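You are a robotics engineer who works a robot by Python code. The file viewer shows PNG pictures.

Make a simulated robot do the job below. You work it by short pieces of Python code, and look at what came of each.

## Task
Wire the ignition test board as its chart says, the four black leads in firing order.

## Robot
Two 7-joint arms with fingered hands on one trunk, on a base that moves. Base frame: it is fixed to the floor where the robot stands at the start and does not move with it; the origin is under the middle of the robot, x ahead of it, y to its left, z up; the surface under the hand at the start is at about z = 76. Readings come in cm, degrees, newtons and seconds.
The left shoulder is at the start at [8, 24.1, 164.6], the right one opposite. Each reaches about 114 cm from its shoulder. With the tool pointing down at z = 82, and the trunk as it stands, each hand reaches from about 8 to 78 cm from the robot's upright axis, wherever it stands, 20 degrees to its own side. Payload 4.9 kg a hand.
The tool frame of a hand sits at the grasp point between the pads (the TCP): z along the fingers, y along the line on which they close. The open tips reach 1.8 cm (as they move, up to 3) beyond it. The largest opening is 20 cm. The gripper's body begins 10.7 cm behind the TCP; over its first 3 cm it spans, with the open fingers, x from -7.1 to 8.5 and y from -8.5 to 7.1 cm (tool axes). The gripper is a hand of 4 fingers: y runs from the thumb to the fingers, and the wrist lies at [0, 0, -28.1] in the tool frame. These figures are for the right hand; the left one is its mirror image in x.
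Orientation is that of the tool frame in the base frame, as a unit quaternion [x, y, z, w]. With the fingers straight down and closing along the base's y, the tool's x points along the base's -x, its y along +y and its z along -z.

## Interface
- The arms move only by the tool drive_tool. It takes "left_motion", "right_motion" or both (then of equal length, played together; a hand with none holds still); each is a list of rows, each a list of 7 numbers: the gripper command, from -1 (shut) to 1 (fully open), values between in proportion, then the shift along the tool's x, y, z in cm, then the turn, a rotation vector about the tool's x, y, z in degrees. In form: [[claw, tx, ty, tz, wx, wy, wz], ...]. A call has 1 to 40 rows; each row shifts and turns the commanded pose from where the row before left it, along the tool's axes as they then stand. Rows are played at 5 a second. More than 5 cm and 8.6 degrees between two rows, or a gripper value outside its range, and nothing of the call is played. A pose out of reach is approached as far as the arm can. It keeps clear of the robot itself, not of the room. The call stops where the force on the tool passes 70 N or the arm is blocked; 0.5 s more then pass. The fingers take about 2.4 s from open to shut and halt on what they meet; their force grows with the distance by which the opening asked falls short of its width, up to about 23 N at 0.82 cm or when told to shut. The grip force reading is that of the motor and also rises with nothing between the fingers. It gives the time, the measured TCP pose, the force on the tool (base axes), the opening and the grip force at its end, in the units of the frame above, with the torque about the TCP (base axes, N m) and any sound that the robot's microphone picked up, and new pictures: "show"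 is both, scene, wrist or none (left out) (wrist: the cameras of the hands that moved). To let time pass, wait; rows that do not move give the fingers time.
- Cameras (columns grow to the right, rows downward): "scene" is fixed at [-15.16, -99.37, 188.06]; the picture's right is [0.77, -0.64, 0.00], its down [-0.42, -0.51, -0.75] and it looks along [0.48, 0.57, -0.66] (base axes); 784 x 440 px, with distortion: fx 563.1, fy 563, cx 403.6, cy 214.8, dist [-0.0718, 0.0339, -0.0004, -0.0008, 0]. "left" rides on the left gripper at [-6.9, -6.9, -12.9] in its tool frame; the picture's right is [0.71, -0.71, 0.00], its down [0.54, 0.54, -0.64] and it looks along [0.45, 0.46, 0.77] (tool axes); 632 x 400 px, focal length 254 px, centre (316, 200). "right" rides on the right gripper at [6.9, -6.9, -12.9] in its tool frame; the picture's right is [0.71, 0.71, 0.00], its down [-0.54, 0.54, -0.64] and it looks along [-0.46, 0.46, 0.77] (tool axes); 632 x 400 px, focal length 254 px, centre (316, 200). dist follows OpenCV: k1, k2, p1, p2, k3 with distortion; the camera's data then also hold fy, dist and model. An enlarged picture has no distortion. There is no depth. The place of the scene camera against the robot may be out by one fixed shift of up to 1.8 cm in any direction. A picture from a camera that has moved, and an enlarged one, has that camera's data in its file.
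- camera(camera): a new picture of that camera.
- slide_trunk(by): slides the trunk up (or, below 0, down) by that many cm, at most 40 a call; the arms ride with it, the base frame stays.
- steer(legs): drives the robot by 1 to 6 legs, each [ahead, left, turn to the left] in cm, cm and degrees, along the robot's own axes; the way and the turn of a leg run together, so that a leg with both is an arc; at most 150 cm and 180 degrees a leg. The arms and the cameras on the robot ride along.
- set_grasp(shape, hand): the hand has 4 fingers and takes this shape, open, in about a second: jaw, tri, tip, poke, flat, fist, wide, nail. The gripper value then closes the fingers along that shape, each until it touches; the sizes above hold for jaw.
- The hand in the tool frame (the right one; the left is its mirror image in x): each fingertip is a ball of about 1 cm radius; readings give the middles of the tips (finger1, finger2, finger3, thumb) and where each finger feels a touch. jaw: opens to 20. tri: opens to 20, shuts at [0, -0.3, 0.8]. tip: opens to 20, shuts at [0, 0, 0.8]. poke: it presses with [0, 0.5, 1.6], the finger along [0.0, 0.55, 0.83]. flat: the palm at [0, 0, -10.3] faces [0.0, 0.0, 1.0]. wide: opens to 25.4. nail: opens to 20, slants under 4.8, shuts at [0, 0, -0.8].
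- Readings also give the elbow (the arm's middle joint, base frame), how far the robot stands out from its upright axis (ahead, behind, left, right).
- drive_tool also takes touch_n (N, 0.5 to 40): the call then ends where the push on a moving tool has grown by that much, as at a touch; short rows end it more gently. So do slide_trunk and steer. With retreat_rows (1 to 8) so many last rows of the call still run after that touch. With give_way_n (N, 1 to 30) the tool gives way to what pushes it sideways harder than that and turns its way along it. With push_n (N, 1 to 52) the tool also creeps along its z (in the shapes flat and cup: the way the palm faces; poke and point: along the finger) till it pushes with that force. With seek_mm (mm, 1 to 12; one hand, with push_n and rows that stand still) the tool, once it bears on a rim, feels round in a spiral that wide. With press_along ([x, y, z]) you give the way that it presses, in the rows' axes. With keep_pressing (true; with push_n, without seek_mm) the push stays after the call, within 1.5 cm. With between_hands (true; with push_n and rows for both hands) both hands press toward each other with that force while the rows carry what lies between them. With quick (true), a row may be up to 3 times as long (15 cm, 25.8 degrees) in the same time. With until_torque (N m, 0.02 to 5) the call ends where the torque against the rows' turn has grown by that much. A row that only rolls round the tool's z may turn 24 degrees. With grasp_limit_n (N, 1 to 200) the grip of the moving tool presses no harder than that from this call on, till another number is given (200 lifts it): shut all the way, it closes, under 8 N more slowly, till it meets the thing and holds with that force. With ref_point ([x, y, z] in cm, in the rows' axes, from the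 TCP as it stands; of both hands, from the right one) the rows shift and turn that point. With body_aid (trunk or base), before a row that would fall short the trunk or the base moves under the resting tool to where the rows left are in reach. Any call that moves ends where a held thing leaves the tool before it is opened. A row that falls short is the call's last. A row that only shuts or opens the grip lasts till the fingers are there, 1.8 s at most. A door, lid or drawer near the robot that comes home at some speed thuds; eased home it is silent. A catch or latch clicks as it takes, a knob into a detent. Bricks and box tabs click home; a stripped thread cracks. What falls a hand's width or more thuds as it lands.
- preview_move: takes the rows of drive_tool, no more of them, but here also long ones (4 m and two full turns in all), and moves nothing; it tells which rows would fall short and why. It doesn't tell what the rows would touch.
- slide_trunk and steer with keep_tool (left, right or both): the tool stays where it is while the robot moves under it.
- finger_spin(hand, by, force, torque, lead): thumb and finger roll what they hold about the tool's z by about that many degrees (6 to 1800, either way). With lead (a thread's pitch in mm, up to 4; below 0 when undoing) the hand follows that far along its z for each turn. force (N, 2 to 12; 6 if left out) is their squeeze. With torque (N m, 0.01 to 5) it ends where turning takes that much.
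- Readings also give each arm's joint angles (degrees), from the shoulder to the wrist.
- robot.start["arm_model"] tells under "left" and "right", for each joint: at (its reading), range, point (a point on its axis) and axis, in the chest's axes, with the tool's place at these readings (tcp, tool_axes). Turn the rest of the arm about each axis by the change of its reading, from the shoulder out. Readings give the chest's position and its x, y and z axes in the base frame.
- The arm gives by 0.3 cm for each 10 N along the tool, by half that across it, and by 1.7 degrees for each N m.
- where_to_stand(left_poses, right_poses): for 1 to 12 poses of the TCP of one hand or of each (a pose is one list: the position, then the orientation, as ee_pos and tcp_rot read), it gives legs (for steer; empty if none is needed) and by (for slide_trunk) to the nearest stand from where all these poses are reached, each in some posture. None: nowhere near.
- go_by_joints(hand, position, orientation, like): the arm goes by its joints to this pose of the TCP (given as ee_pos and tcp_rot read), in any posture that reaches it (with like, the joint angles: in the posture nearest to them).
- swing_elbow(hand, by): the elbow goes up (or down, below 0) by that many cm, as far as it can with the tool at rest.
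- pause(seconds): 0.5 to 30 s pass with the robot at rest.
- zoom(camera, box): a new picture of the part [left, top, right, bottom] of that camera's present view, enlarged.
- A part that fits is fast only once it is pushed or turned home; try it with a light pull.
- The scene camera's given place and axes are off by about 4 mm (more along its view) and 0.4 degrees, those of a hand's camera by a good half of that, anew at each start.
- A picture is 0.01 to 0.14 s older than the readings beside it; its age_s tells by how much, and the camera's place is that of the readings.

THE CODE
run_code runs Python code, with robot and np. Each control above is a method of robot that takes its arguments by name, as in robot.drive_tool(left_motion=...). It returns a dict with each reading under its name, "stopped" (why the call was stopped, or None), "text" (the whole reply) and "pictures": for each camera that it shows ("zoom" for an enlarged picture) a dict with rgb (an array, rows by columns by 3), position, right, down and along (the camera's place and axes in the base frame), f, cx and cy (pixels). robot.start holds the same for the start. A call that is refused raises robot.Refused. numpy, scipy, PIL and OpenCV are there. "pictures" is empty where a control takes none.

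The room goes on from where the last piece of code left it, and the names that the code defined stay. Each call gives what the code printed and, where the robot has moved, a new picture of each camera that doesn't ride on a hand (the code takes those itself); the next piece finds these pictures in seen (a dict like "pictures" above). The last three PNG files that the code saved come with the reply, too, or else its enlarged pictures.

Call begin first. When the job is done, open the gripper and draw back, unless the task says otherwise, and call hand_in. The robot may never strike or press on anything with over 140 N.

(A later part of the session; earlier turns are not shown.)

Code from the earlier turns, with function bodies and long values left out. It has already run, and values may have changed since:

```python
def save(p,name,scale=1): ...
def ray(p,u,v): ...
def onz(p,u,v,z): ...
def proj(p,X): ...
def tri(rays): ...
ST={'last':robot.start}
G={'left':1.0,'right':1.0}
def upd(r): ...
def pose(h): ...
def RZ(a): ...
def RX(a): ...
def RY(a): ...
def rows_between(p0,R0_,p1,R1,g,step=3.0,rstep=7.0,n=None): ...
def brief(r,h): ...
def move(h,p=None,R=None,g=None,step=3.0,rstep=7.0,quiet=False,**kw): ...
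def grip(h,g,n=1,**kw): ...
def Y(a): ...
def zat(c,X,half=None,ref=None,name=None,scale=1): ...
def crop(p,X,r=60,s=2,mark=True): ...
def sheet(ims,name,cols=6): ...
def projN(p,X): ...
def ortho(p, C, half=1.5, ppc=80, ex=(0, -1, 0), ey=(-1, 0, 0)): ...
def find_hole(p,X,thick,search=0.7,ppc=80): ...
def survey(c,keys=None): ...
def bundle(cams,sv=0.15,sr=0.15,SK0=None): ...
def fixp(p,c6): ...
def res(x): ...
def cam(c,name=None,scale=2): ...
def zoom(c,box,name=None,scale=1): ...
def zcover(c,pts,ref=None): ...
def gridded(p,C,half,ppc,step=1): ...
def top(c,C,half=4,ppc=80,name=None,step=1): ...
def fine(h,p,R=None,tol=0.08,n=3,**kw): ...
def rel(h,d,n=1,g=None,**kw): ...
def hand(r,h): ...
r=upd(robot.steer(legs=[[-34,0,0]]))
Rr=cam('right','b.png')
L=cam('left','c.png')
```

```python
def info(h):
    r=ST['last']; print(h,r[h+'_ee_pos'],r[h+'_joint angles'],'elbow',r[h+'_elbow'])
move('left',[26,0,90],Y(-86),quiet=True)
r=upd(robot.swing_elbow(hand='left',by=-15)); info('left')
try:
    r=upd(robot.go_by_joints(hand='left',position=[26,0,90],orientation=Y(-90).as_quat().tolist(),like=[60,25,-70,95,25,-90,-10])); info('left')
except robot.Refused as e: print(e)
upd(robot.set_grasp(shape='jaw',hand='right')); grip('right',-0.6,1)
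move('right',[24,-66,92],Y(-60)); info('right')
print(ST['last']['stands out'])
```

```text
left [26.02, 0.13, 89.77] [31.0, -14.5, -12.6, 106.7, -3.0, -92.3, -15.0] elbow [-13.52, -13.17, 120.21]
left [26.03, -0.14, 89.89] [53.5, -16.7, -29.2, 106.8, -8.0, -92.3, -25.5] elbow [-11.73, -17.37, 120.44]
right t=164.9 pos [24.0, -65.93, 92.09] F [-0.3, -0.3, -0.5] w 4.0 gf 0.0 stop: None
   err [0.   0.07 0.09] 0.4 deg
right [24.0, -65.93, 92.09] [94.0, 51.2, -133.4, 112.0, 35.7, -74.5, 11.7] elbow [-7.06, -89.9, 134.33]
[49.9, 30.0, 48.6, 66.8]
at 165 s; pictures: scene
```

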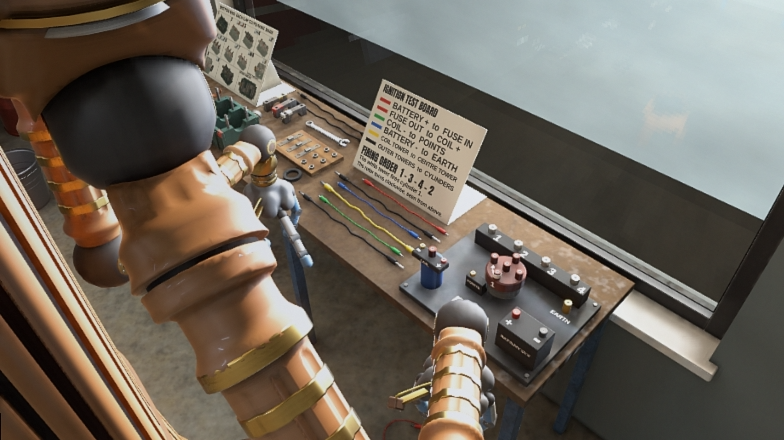

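```python
for b in (-33,-33):
    r=upd(robot.slide_trunk(by=b,touch_n=10)); print(r['stopped'],r['trunk travel left (down, up)'])
    if r['stopped']: break
info('left');info('right')
def preview(h,p,R):
    p0,R0_=pose(h)
    rows=rows_between(p0,R0_,np.array(p,float),R,G[h],4,8)[:40]
    return robot.preview_move(**{h+'_motion':rows})['text']
print(preview('left',[37.1,-33,2],Y(-90)))
print(preview('right',[37.1,-33,2],Y(-90)))
L=cam('left','a.png');Rr=cam('right','b.png')
```

```text
None [-33.3, 50.7]
None [-0.3, 83.7]
left [25.93, 0.02, 24.03] [54.8, -16.8, -30.2, 106.7, -8.4, -92.1, -25.7] elbow [-11.48, -17.51, 54.85]
right [23.94, -65.88, 26.17] [93.6, 51.6, -133.4, 111.9, 35.9, -74.2, 12.0] elbow [-6.85, -90.2, 68.6]
every row is in reach
left fingertips at the last pose, as now bent (base frame): [[37.0, -47.6, 3.3], [40.0, -33.0, 1.2], [37.1, -18.4, 3.3], [34.1, -33.0, 1.2]]
every row is in reach
right fingertips at the last pose, as now bent (base frame): [[37.1, -30.2, 1.1], [40.1, -33.2, 1.0], [37.1, -36.1, 1.1], [34.1, -33.2, 1.1]]
at 207 s; pictures: scene, a.png, b.png
```

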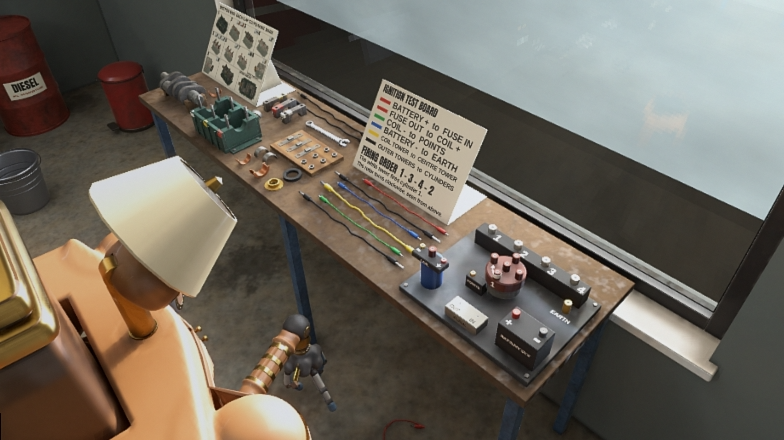

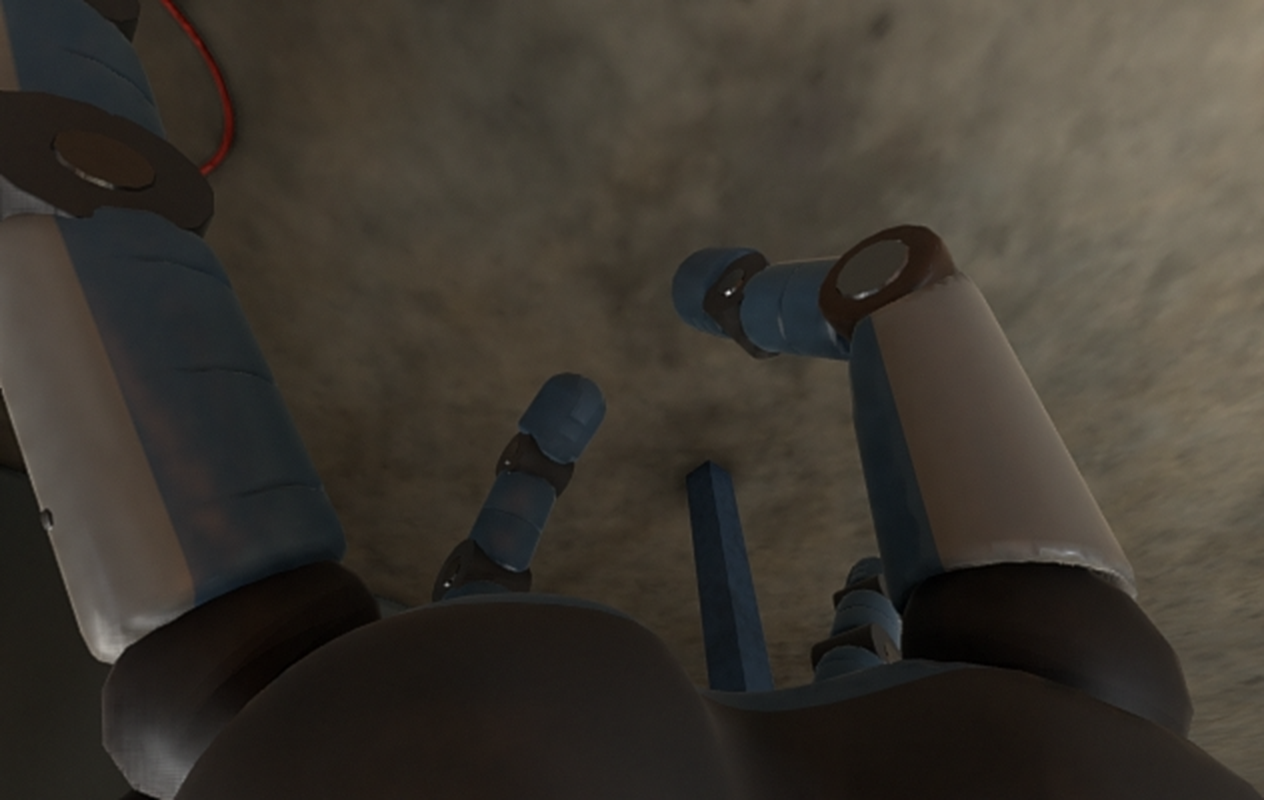

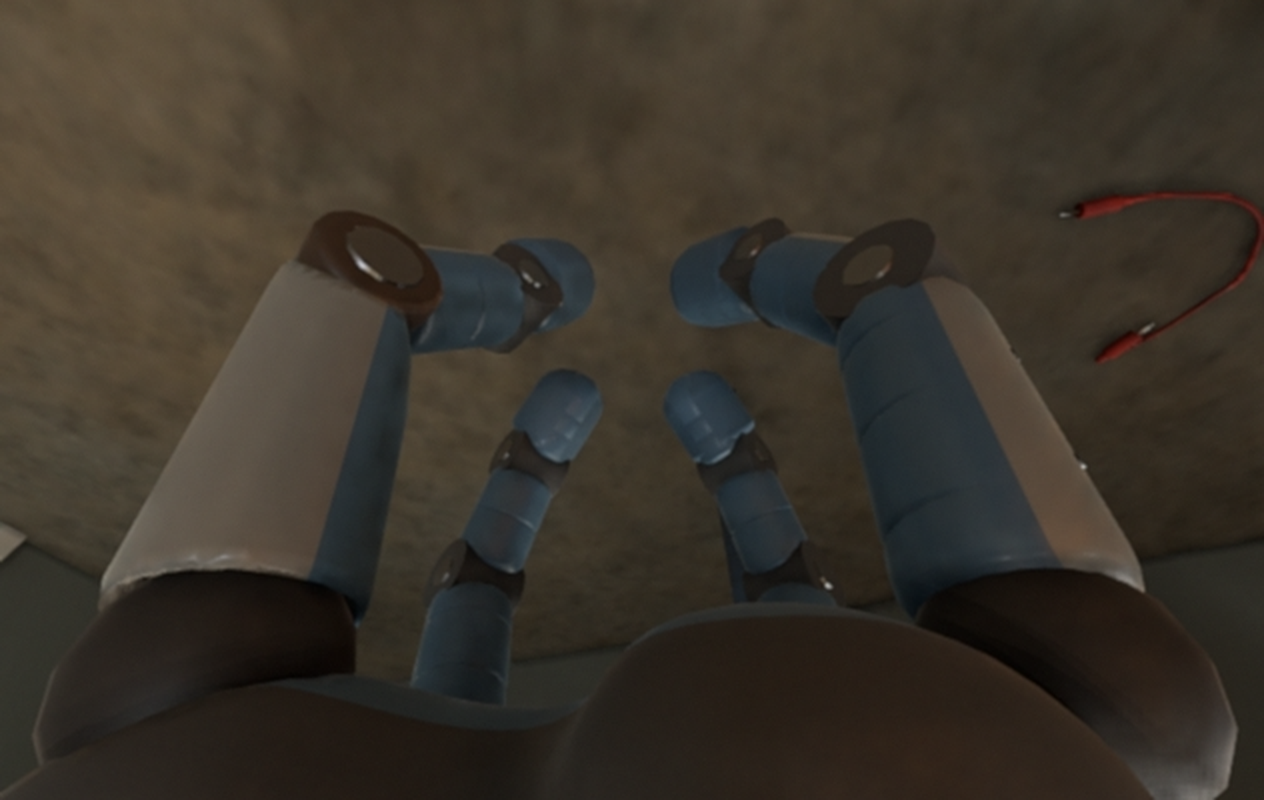

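```python
move('right',[30,-40,14],Y(-45),quiet=True)
move('right',[37,-33,7],Y(-45)); info('right')
top('right',[37,-33,0.6],4,100,'a.png');
cam('right','b.png');
```

```text
right t=211.8 pos [37.05, -33.11, 6.97] F [0.5, -0.9, -0.1] w 4.0 gf 0.0 stop: None
   err [ 0.05 -0.11 -0.03] 0.4 deg
right [37.05, -33.11, 6.97] [13.1, 27.8, -82.7, 50.8, 32.8, -59.4, 5.5] elbow [13.75, -57.76, 59.07]
at 212 s; pictures: scene, a.png, b.png
```

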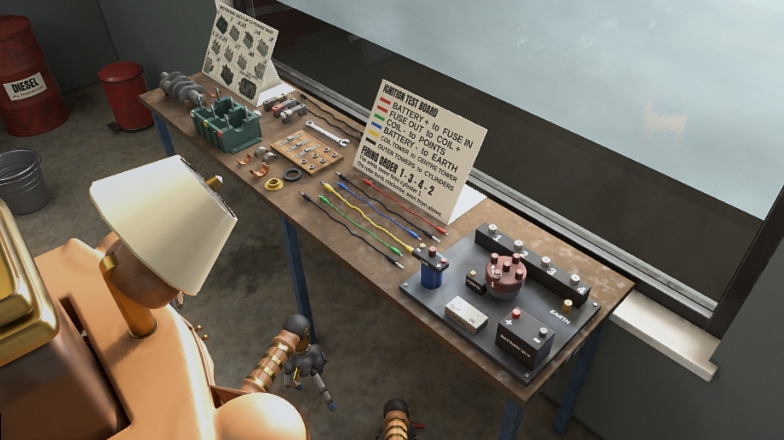

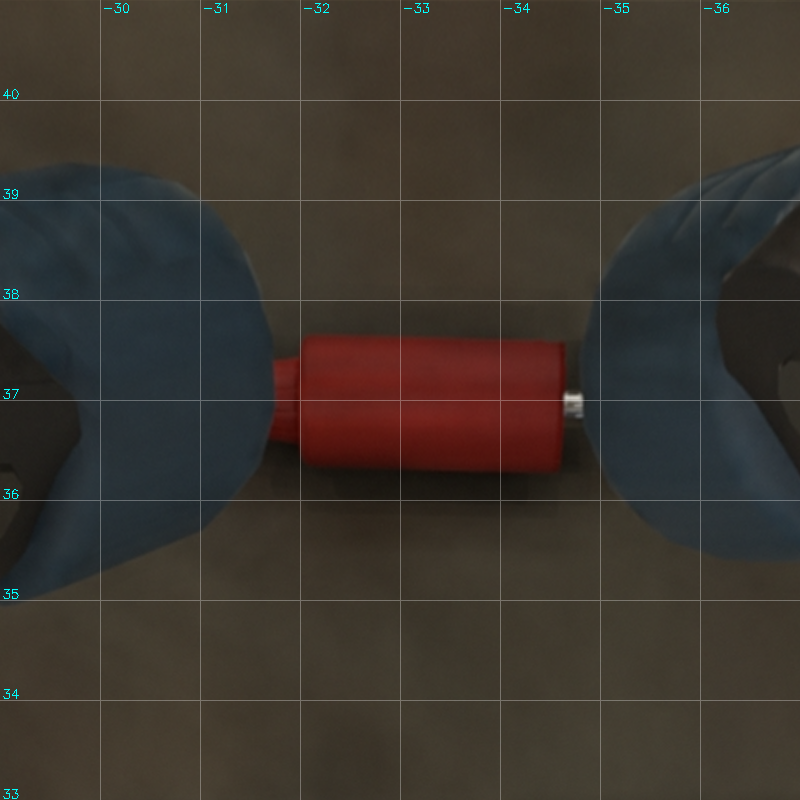

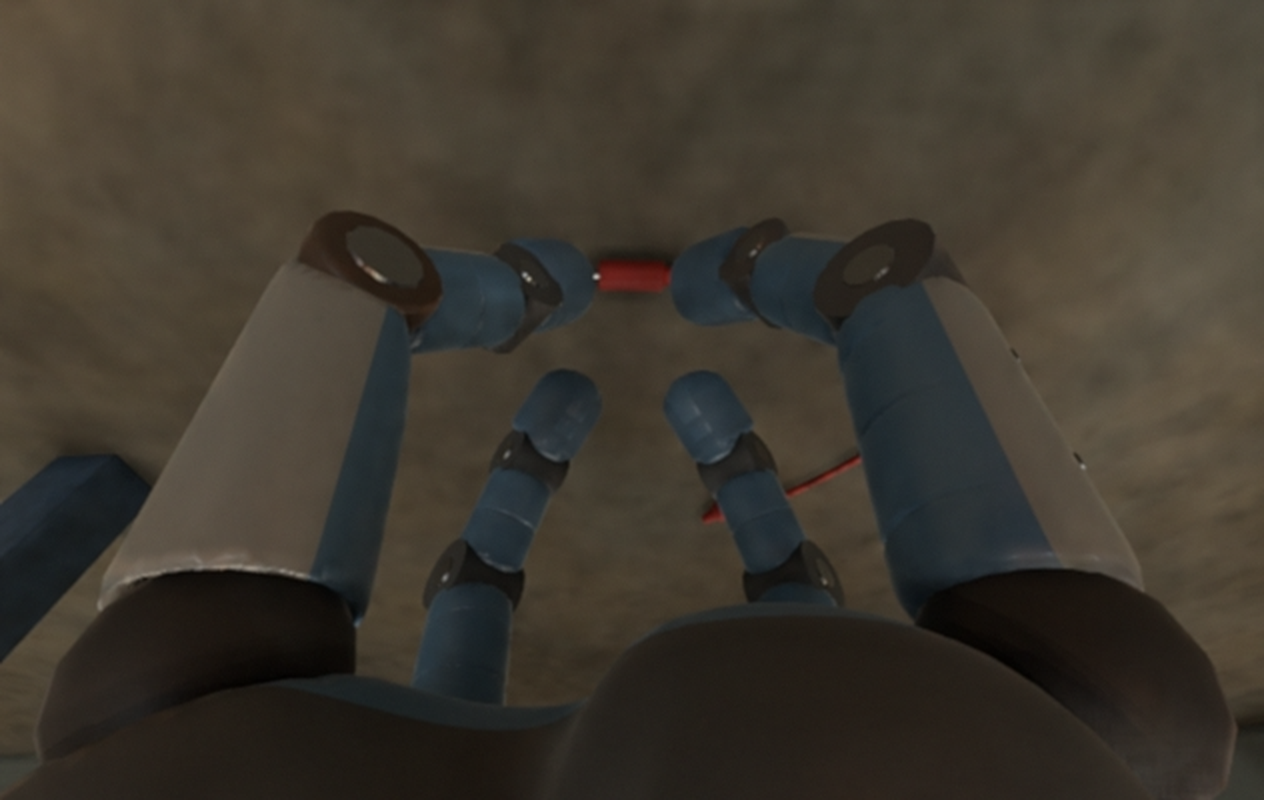

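```python
def hand(r,h): print(h,'t',r['time'],'pos',r[h+'_ee_pos'],'F',r[h+'_wrist_force'],'w',r[h+'_grip_width'],'gf',r[h+'_grip_force'],'\n   tips',r[h+'_fingertips'],'\n   touch',r.get(h+'_touch'),r['stopped'] or '',[l for l in r['text'].split('\n') if l.startswith('heard')] or '')
move('right',[36.97,-33.32,3.0],Y(-46),g=-0.72)
r=move('right',[36.97,-33.32,1.2],Y(-46),step=0.15,touch_n=2); hand(r,'right')
r=grip('right',-1,1,grasp_limit_n=6); hand(r,'right')
r=grip('right',-1,6); hand(r,'right')
def hz(h,name,w=80,v=168,scale=2): return zoom(h,[316-w,v-w*400/632,316+w,v+w*400/632],name,scale)
hz('right','a.png')
r=rel('right',[0,0,3],4); hand(r,'right')
hz('right','b.png');
```

```text
right t=212.7 pos [36.84, -33.16, 2.97] F [-0.6, 0.3, 0.5] w 2.9 gf 0.1 stop: None
   err [-0.13  0.16 -0.03] 0.2 deg
right t=214.8 pos [36.85, -33.41, 2.0] F [0.0, 0.3, 0.6] w 2.81 gf 0.0 stop: stopped in row 8 (right hand): the force on the tool changed by as much as was asked; the commanded pose now lies on the row's line, as far along as the tool got
   err [-0.12 -0.09  0.8 ] 0.2 deg
right t 214.8 pos [36.85, -33.41, 2.0] F [0.0, 0.3, 0.6] w 2.81 gf 0.0 
   tips [[2.48, -0.04, 0.77], [-0.02, 2.32, 0.8], [-2.32, -0.02, 0.81], [0.0, -2.35, 0.81]] 
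   touch [[2.21, -0.38, 2.08], None, None, None] stopped in row 8 (right hand): the force on the tool changed by as much as was asked; the commanded pose now lies on the row's line, as far along as the tool got 
right t 216.1 pos [36.85, -33.4, 2.02] F [0.0, -0.5, 1.7] w 1.68 gf 5.3 
   tips [[1.56, -0.16, 0.84], [-0.09, 1.58, 0.69], [-1.58, 0.11, 0.76], [0.01, -1.64, 0.69]] 
   touch [[1.13, 0.39, 1.19], [0.4, 1.07, 1.04], [-1.03, -0.37, 1.14], [-0.52, -1.21, 1.06]]  
right t 217.4 pos [36.85, -33.38, 2.04] F [1.9, 0.0, 1.7] w 1.72 gf 5.1 
   tips [[1.56, -0.16, 0.84], [-0.09, 1.58, 0.69], [-1.57, 0.01, 0.68], [0.01, -1.64, 0.69]] 
   touch [[1.12, 0.45, 1.04], [0.35, 1.07, 1.14], [-1.06, -0.39, 1.11], [-0.51, -1.23, 1.05]]  
right t 218.7 pos [36.98, -33.39, 4.97] F [-0.2, -0.1, -0.1] w 1.61 gf 4.4 
   tips [[1.52, -0.11, 0.67], [-0.22, 1.51, 0.66], [-1.37, -0.17, 0.6], [0.07, -1.41, 0.65]] 
   touch [[1.1, 0.41, 1.24], [0.39, 1.23, 1.57], [-1.14, -0.61, 1.49], [-0.48, -0.9, 1.09]]
at 219 s; pictures: scene, a.png, b.png
```

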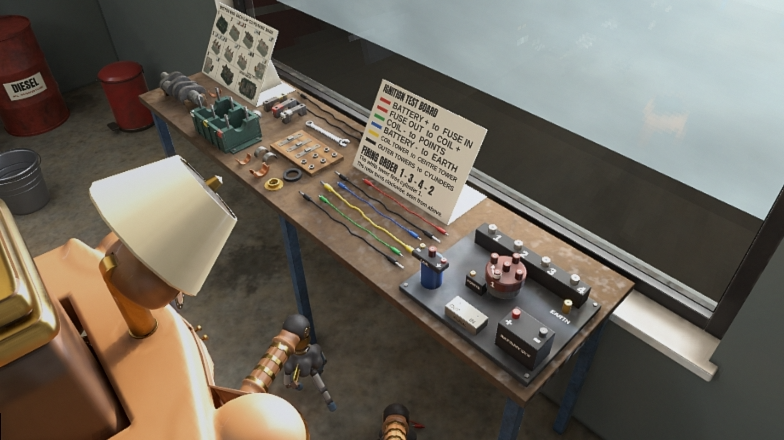

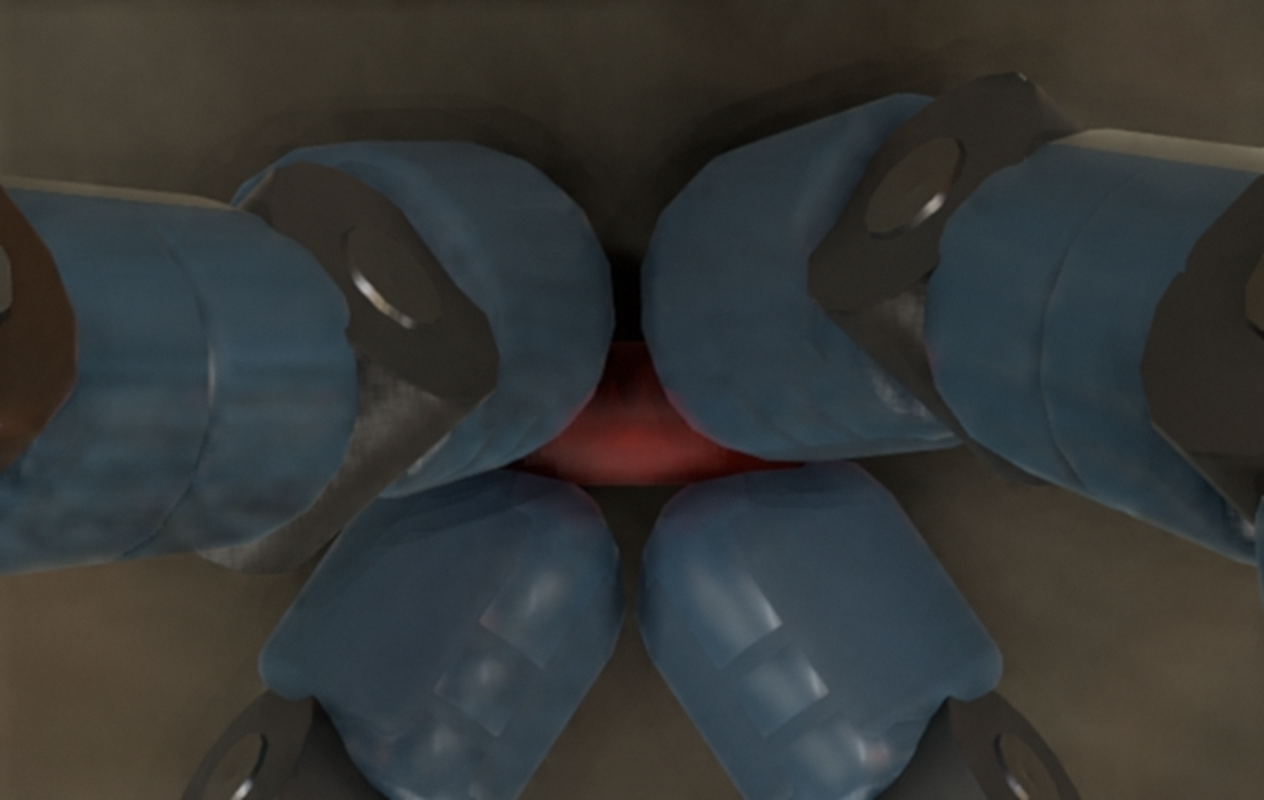

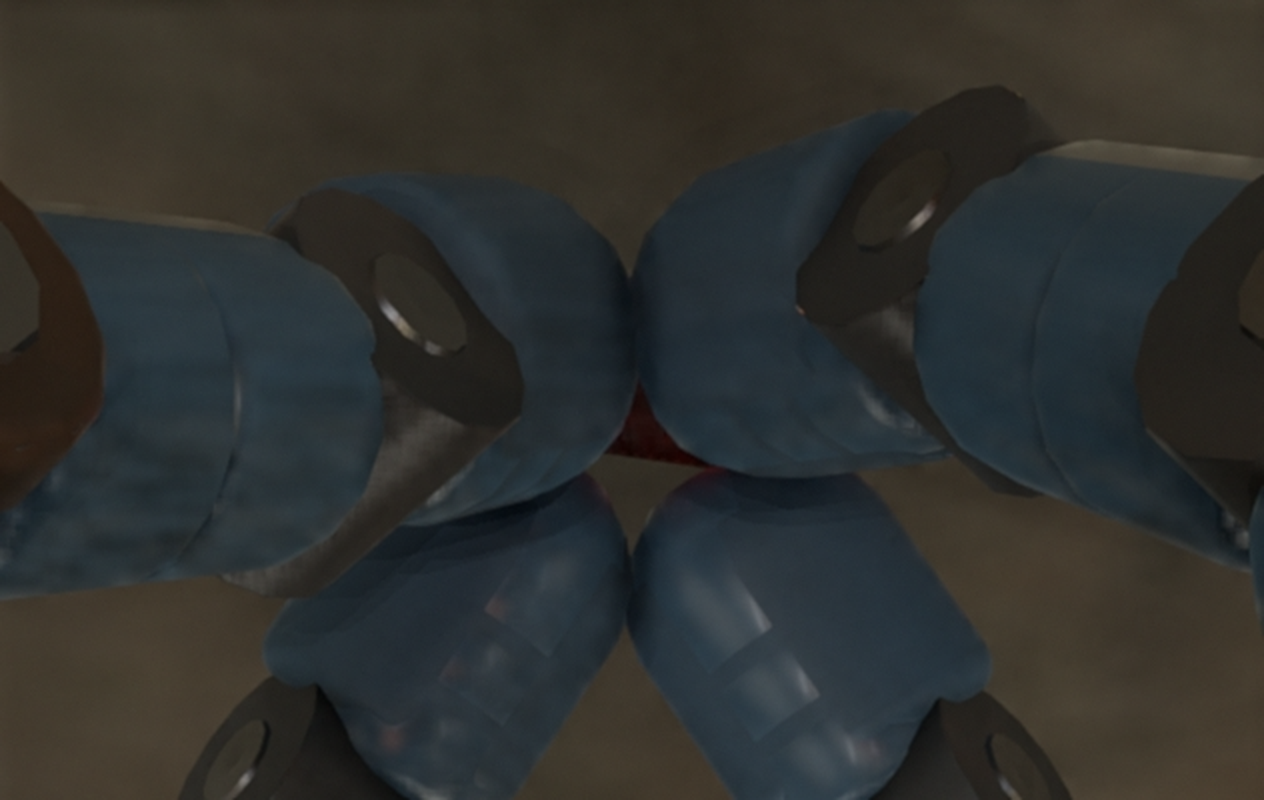

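```python
r=rel('right',[0,0,-2.6],4,touch_n=2); hand(r,'right')
r=grip('right',-0.65,2)
r=rel('right',[0,0,10],5)
upd(robot.set_grasp(shape='nail',hand='right')); G['right']=-0.7
r=move('right',[37,-33.3,6],Y(-90),g=-0.7); hand(r,'right')
top('right',[37,-33,0.6],4,100,'a.png');
cam('right','b.png');
```

```text
right t 220.1 pos [37.12, -33.2, 2.37] F [-0.9, 1.2, 0.2] w 1.62 gf 5.1 
   tips [[1.52, -0.11, 0.67], [-0.22, 1.51, 0.66], [-1.37, -0.17, 0.6], [0.07, -1.41, 0.65]] 
   touch [[1.11, 0.39, 1.36], [0.44, 1.13, 1.55], [-0.98, -0.55, 1.43], [-0.49, -0.91, 1.2]]  
right t=225.6 pos [36.95, -33.33, 5.98] F [0.7, -0.3, -0.7] w 9.09 gf 0.0 stop: None
   err [-0.05 -0.03 -0.02] 0.5 deg
right t 225.6 pos [36.95, -33.33, 5.98] F [0.7, -0.3, -0.7] w 9.09 gf 0.0 
   tips [[14.61, 0.04, -1.34], [0.02, 4.9, 0.87], [-14.31, 0.01, -1.01], [0.02, -6.05, 0.85]] 
   touch None
at 226 s; pictures: scene, a.png, b.png
```

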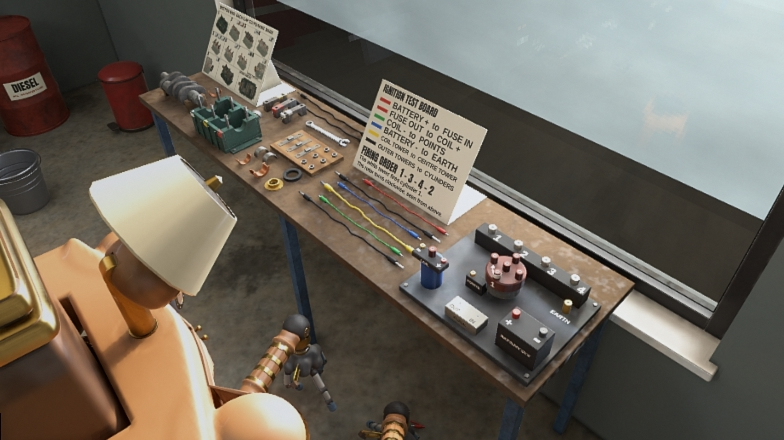

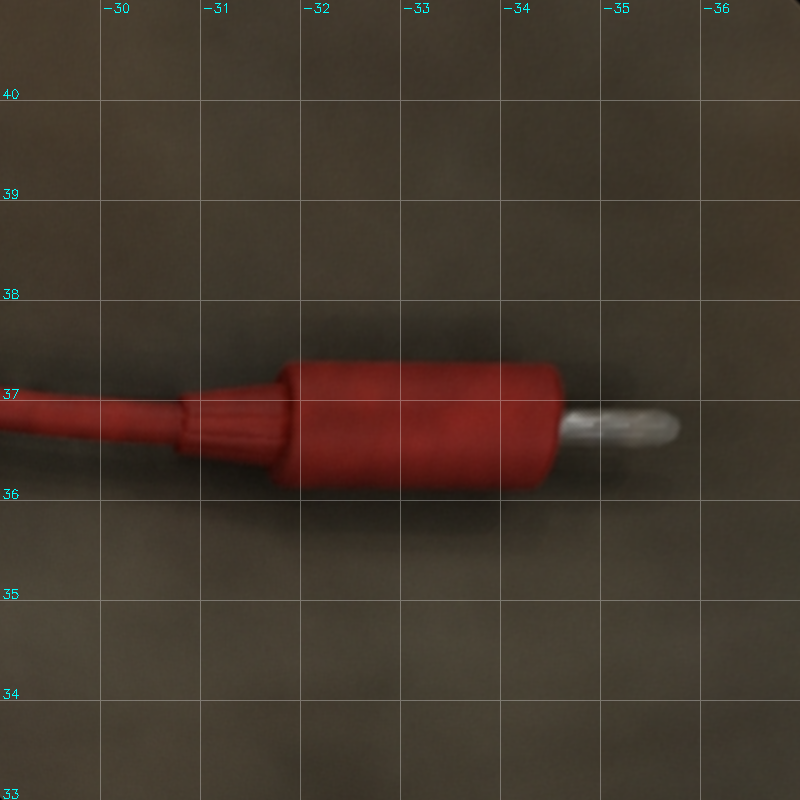

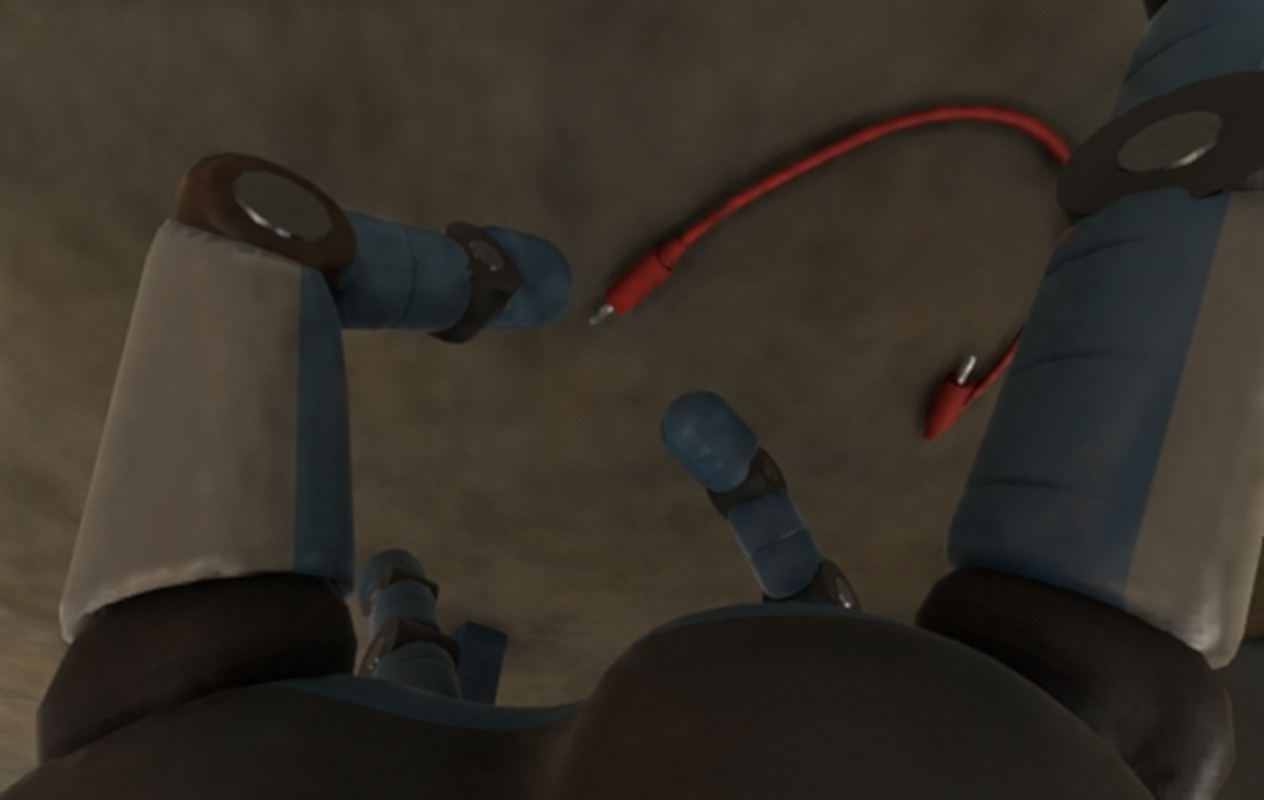

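```python
r=grip('right',-0.76,2,grasp_limit_n=200); hand(r,'right')
r=fine('right',[36.76,-33.1,2.0],Y(-90)); hand(r,'right')
r=move('right',[36.76,-33.1,-0.5],Y(-90),step=0.15,touch_n=2); hand(r,'right')
hz('right','a.png',v=190)
r=grip('right',-0.76,3,push_n=3); hand(r,'right')
r=grip('right',-1,8,push_n=3,grasp_limit_n=5); hand(r,'right')
hz('right','b.png',v=190)
r=rel('right',[0,0,3.2],4); hand(r,'right')
hz('right','c.png',v=190);
```

```text
right t 227.8 pos [36.95, -33.32, 5.98] F [-0.6, -0.4, -1.0] w 2.31 gf 0.1 
   tips [[14.61, 0.04, -1.34], [-0.06, 2.1, -0.84], [-14.6, -0.05, -1.3], [-0.03, -2.16, -0.84]] 
   touch None  
right t=230.3 pos [36.75, -33.14, 1.87] F [0.3, -0.5, -0.4] w 2.31 gf 0.1 stop: None
right t 230.3 pos [36.75, -33.14, 1.87] F [0.3, -0.5, -0.4] w 2.31 gf 0.1 
   tips [[14.61, 0.04, -1.34], [-0.06, 2.1, -0.84], [-14.6, -0.05, -1.3], [-0.03, -2.16, -0.84]] 
   touch None  
right t=233.5 pos [36.88, -33.02, 0.26] F [0.7, 0.0, -0.4] w 2.31 gf 0.0 stop: None
   err [0.12 0.08 0.76] 0.3 deg
right t 233.5 pos [36.88, -33.02, 0.26] F [0.7, 0.0, -0.4] w 2.31 gf 0.0 
   tips [[14.61, 0.04, -1.34], [-0.06, 2.1, -0.84], [-14.6, -0.05, -1.3], [-0.03, -2.16, -0.84]] 
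   touch None  
right t 234.6 pos [36.71, -33.01, 0.08] F [1.2, -0.3, 1.8] w 2.49 gf 0.0 
   tips [[14.61, 0.04, -1.34], [0.04, 2.19, -0.8], [-14.6, -0.05, -1.3], [0.03, -2.12, -0.88]] 
   touch [None, [-0.09, 2.24, 0.18], None, [0.0, -2.12, 0.17]]  
right t 236.9 pos [36.74, -32.9, 0.31] F [-0.6, -0.1, 5.6] w 0.82 gf 4.5 
   tips [[13.58, -0.05, -0.52], [-0.05, 1.32, -0.78], [-13.44, 0.01, -0.52], [-0.06, -1.21, -0.81]] 
   touch [[13.57, 0.03, 0.37], [0.04, 0.72, -0.59], [-13.54, 0.05, 0.23], [0.06, -0.5, -0.69]]  
right t 238.2 pos [36.62, -33.05, 3.38] F [-0.2, -0.4, 0.3] w 0.82 gf 5.0 
   tips [[13.21, 0.05, -0.06], [-0.05, 1.32, -0.78], [-12.17, -0.03, 0.47], [-0.06, -1.21, -0.81]] 
   touch [None, [0.04, 0.69, -0.6], None, [-0.07, -0.5, -0.67]]
at 238 s; pictures: scene, a.png, b.png, c.png
```

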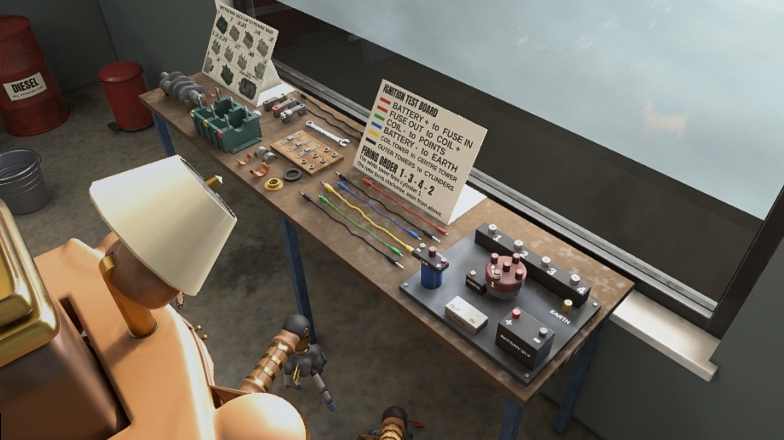

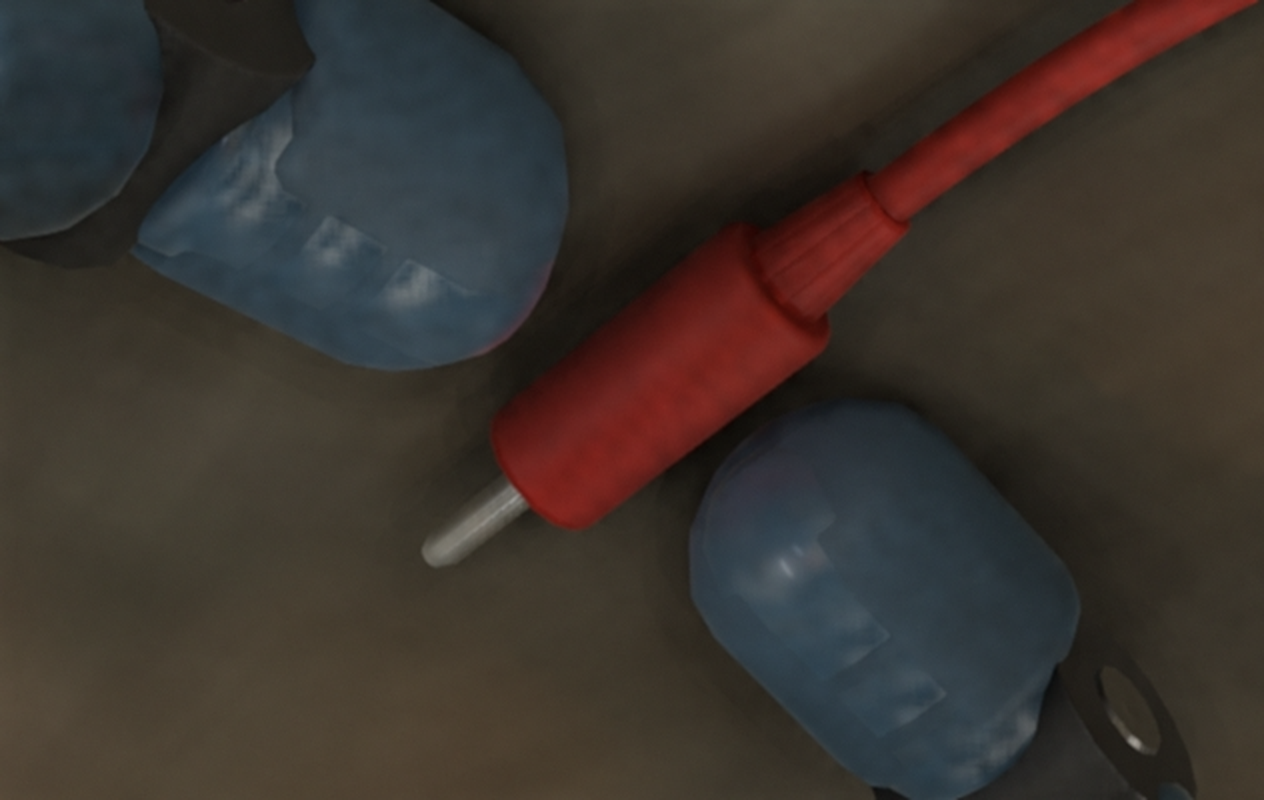

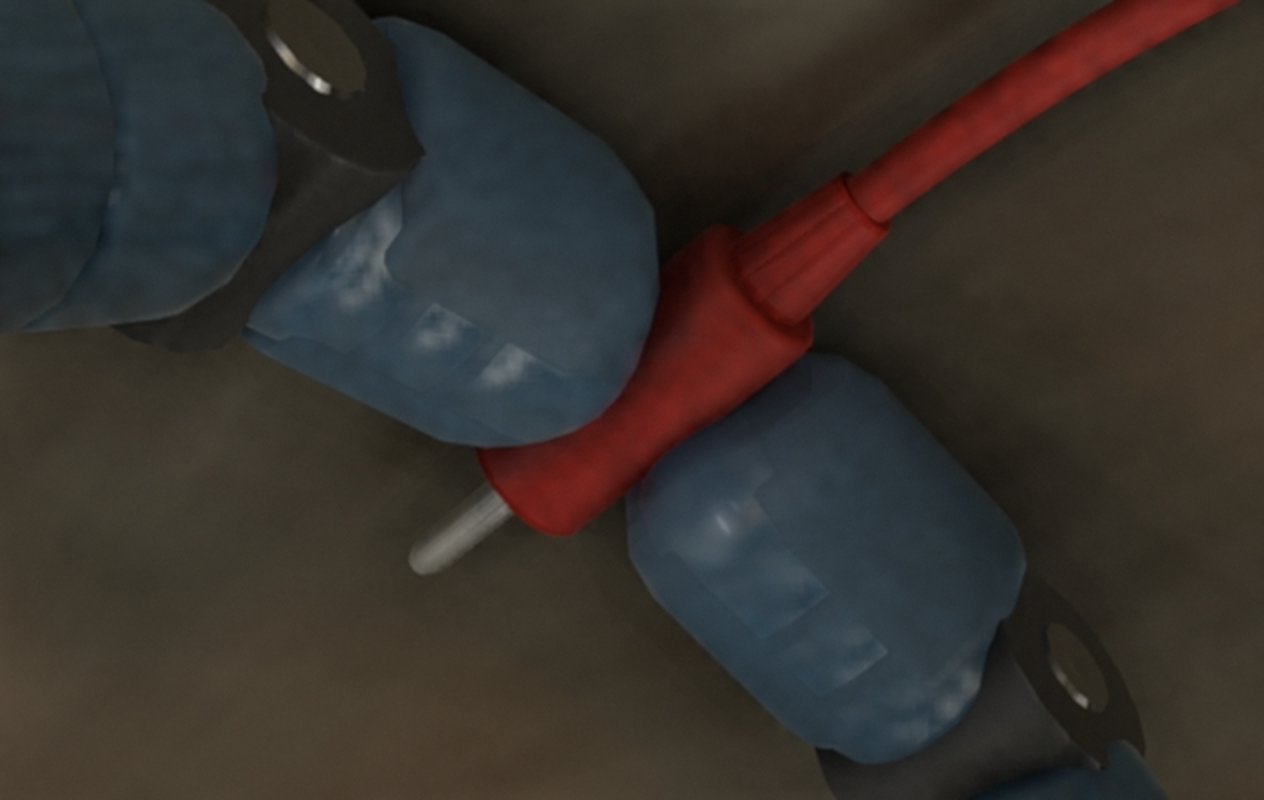

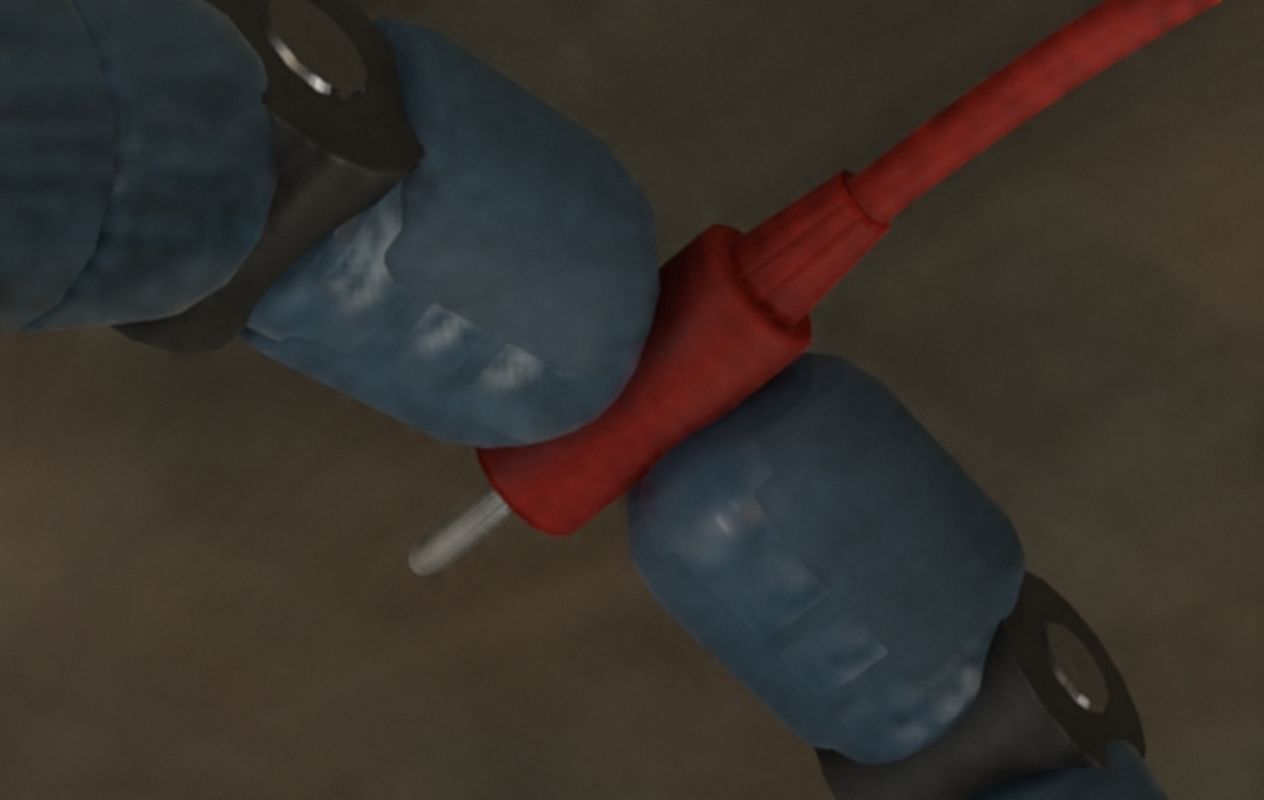

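```python
r=grip('right',-1,8); hand(r,'right')
r=move('right',[36,-31,15],step=0.8); hand(r,'right')
hz('right','a.png',v=190)
r=grip('right',-1,20); hand(r,'right')
hz('right','b.png',v=190)
cam('right','c.png');
```

```text
right t 240.1 pos [36.63, -33.03, 3.42] F [0.0, 0.7, 0.0] w 0.81 gf 5.1 
   tips [[13.21, 0.04, -0.16], [-0.05, 1.32, -0.78], [-12.17, -0.03, 0.47], [-0.06, -1.21, -0.81]] 
   touch [None, [-0.03, 0.65, -0.54], None, [0.03, -0.48, -0.76]]  
right t=243.5 pos [35.88, -31.05, 15.21] F [0.0, -0.5, -1.4] w 0.75 gf 5.1 stop: None
   err [-0.12 -0.05  0.21] 0.2 deg
right t 243.5 pos [35.88, -31.05, 15.21] F [0.0, -0.5, -1.4] w 0.75 gf 5.1 
   tips [[13.21, 0.04, -0.16], [-0.05, 1.32, -0.78], [-12.17, -0.03, 0.47], [-0.06, -1.21, -0.81]] 
   touch [None, [-0.02, 0.62, -0.5], None, [-0.01, -0.42, -0.76]]  
right t 248.0 pos [35.89, -31.07, 15.18] F [-0.7, -0.2, -0.6] w 0.75 gf 4.9 
   tips [[13.21, 0.04, -0.16], [-0.05, 1.32, -0.78], [-12.17, -0.03, 0.47], [-0.06, -1.21, -0.81]] 
   touch [None, [-0.04, 0.75, -0.62], None, [-0.01, -0.46, -0.66]]
at 248 s; pictures: scene, a.png, b.png, c.png
```

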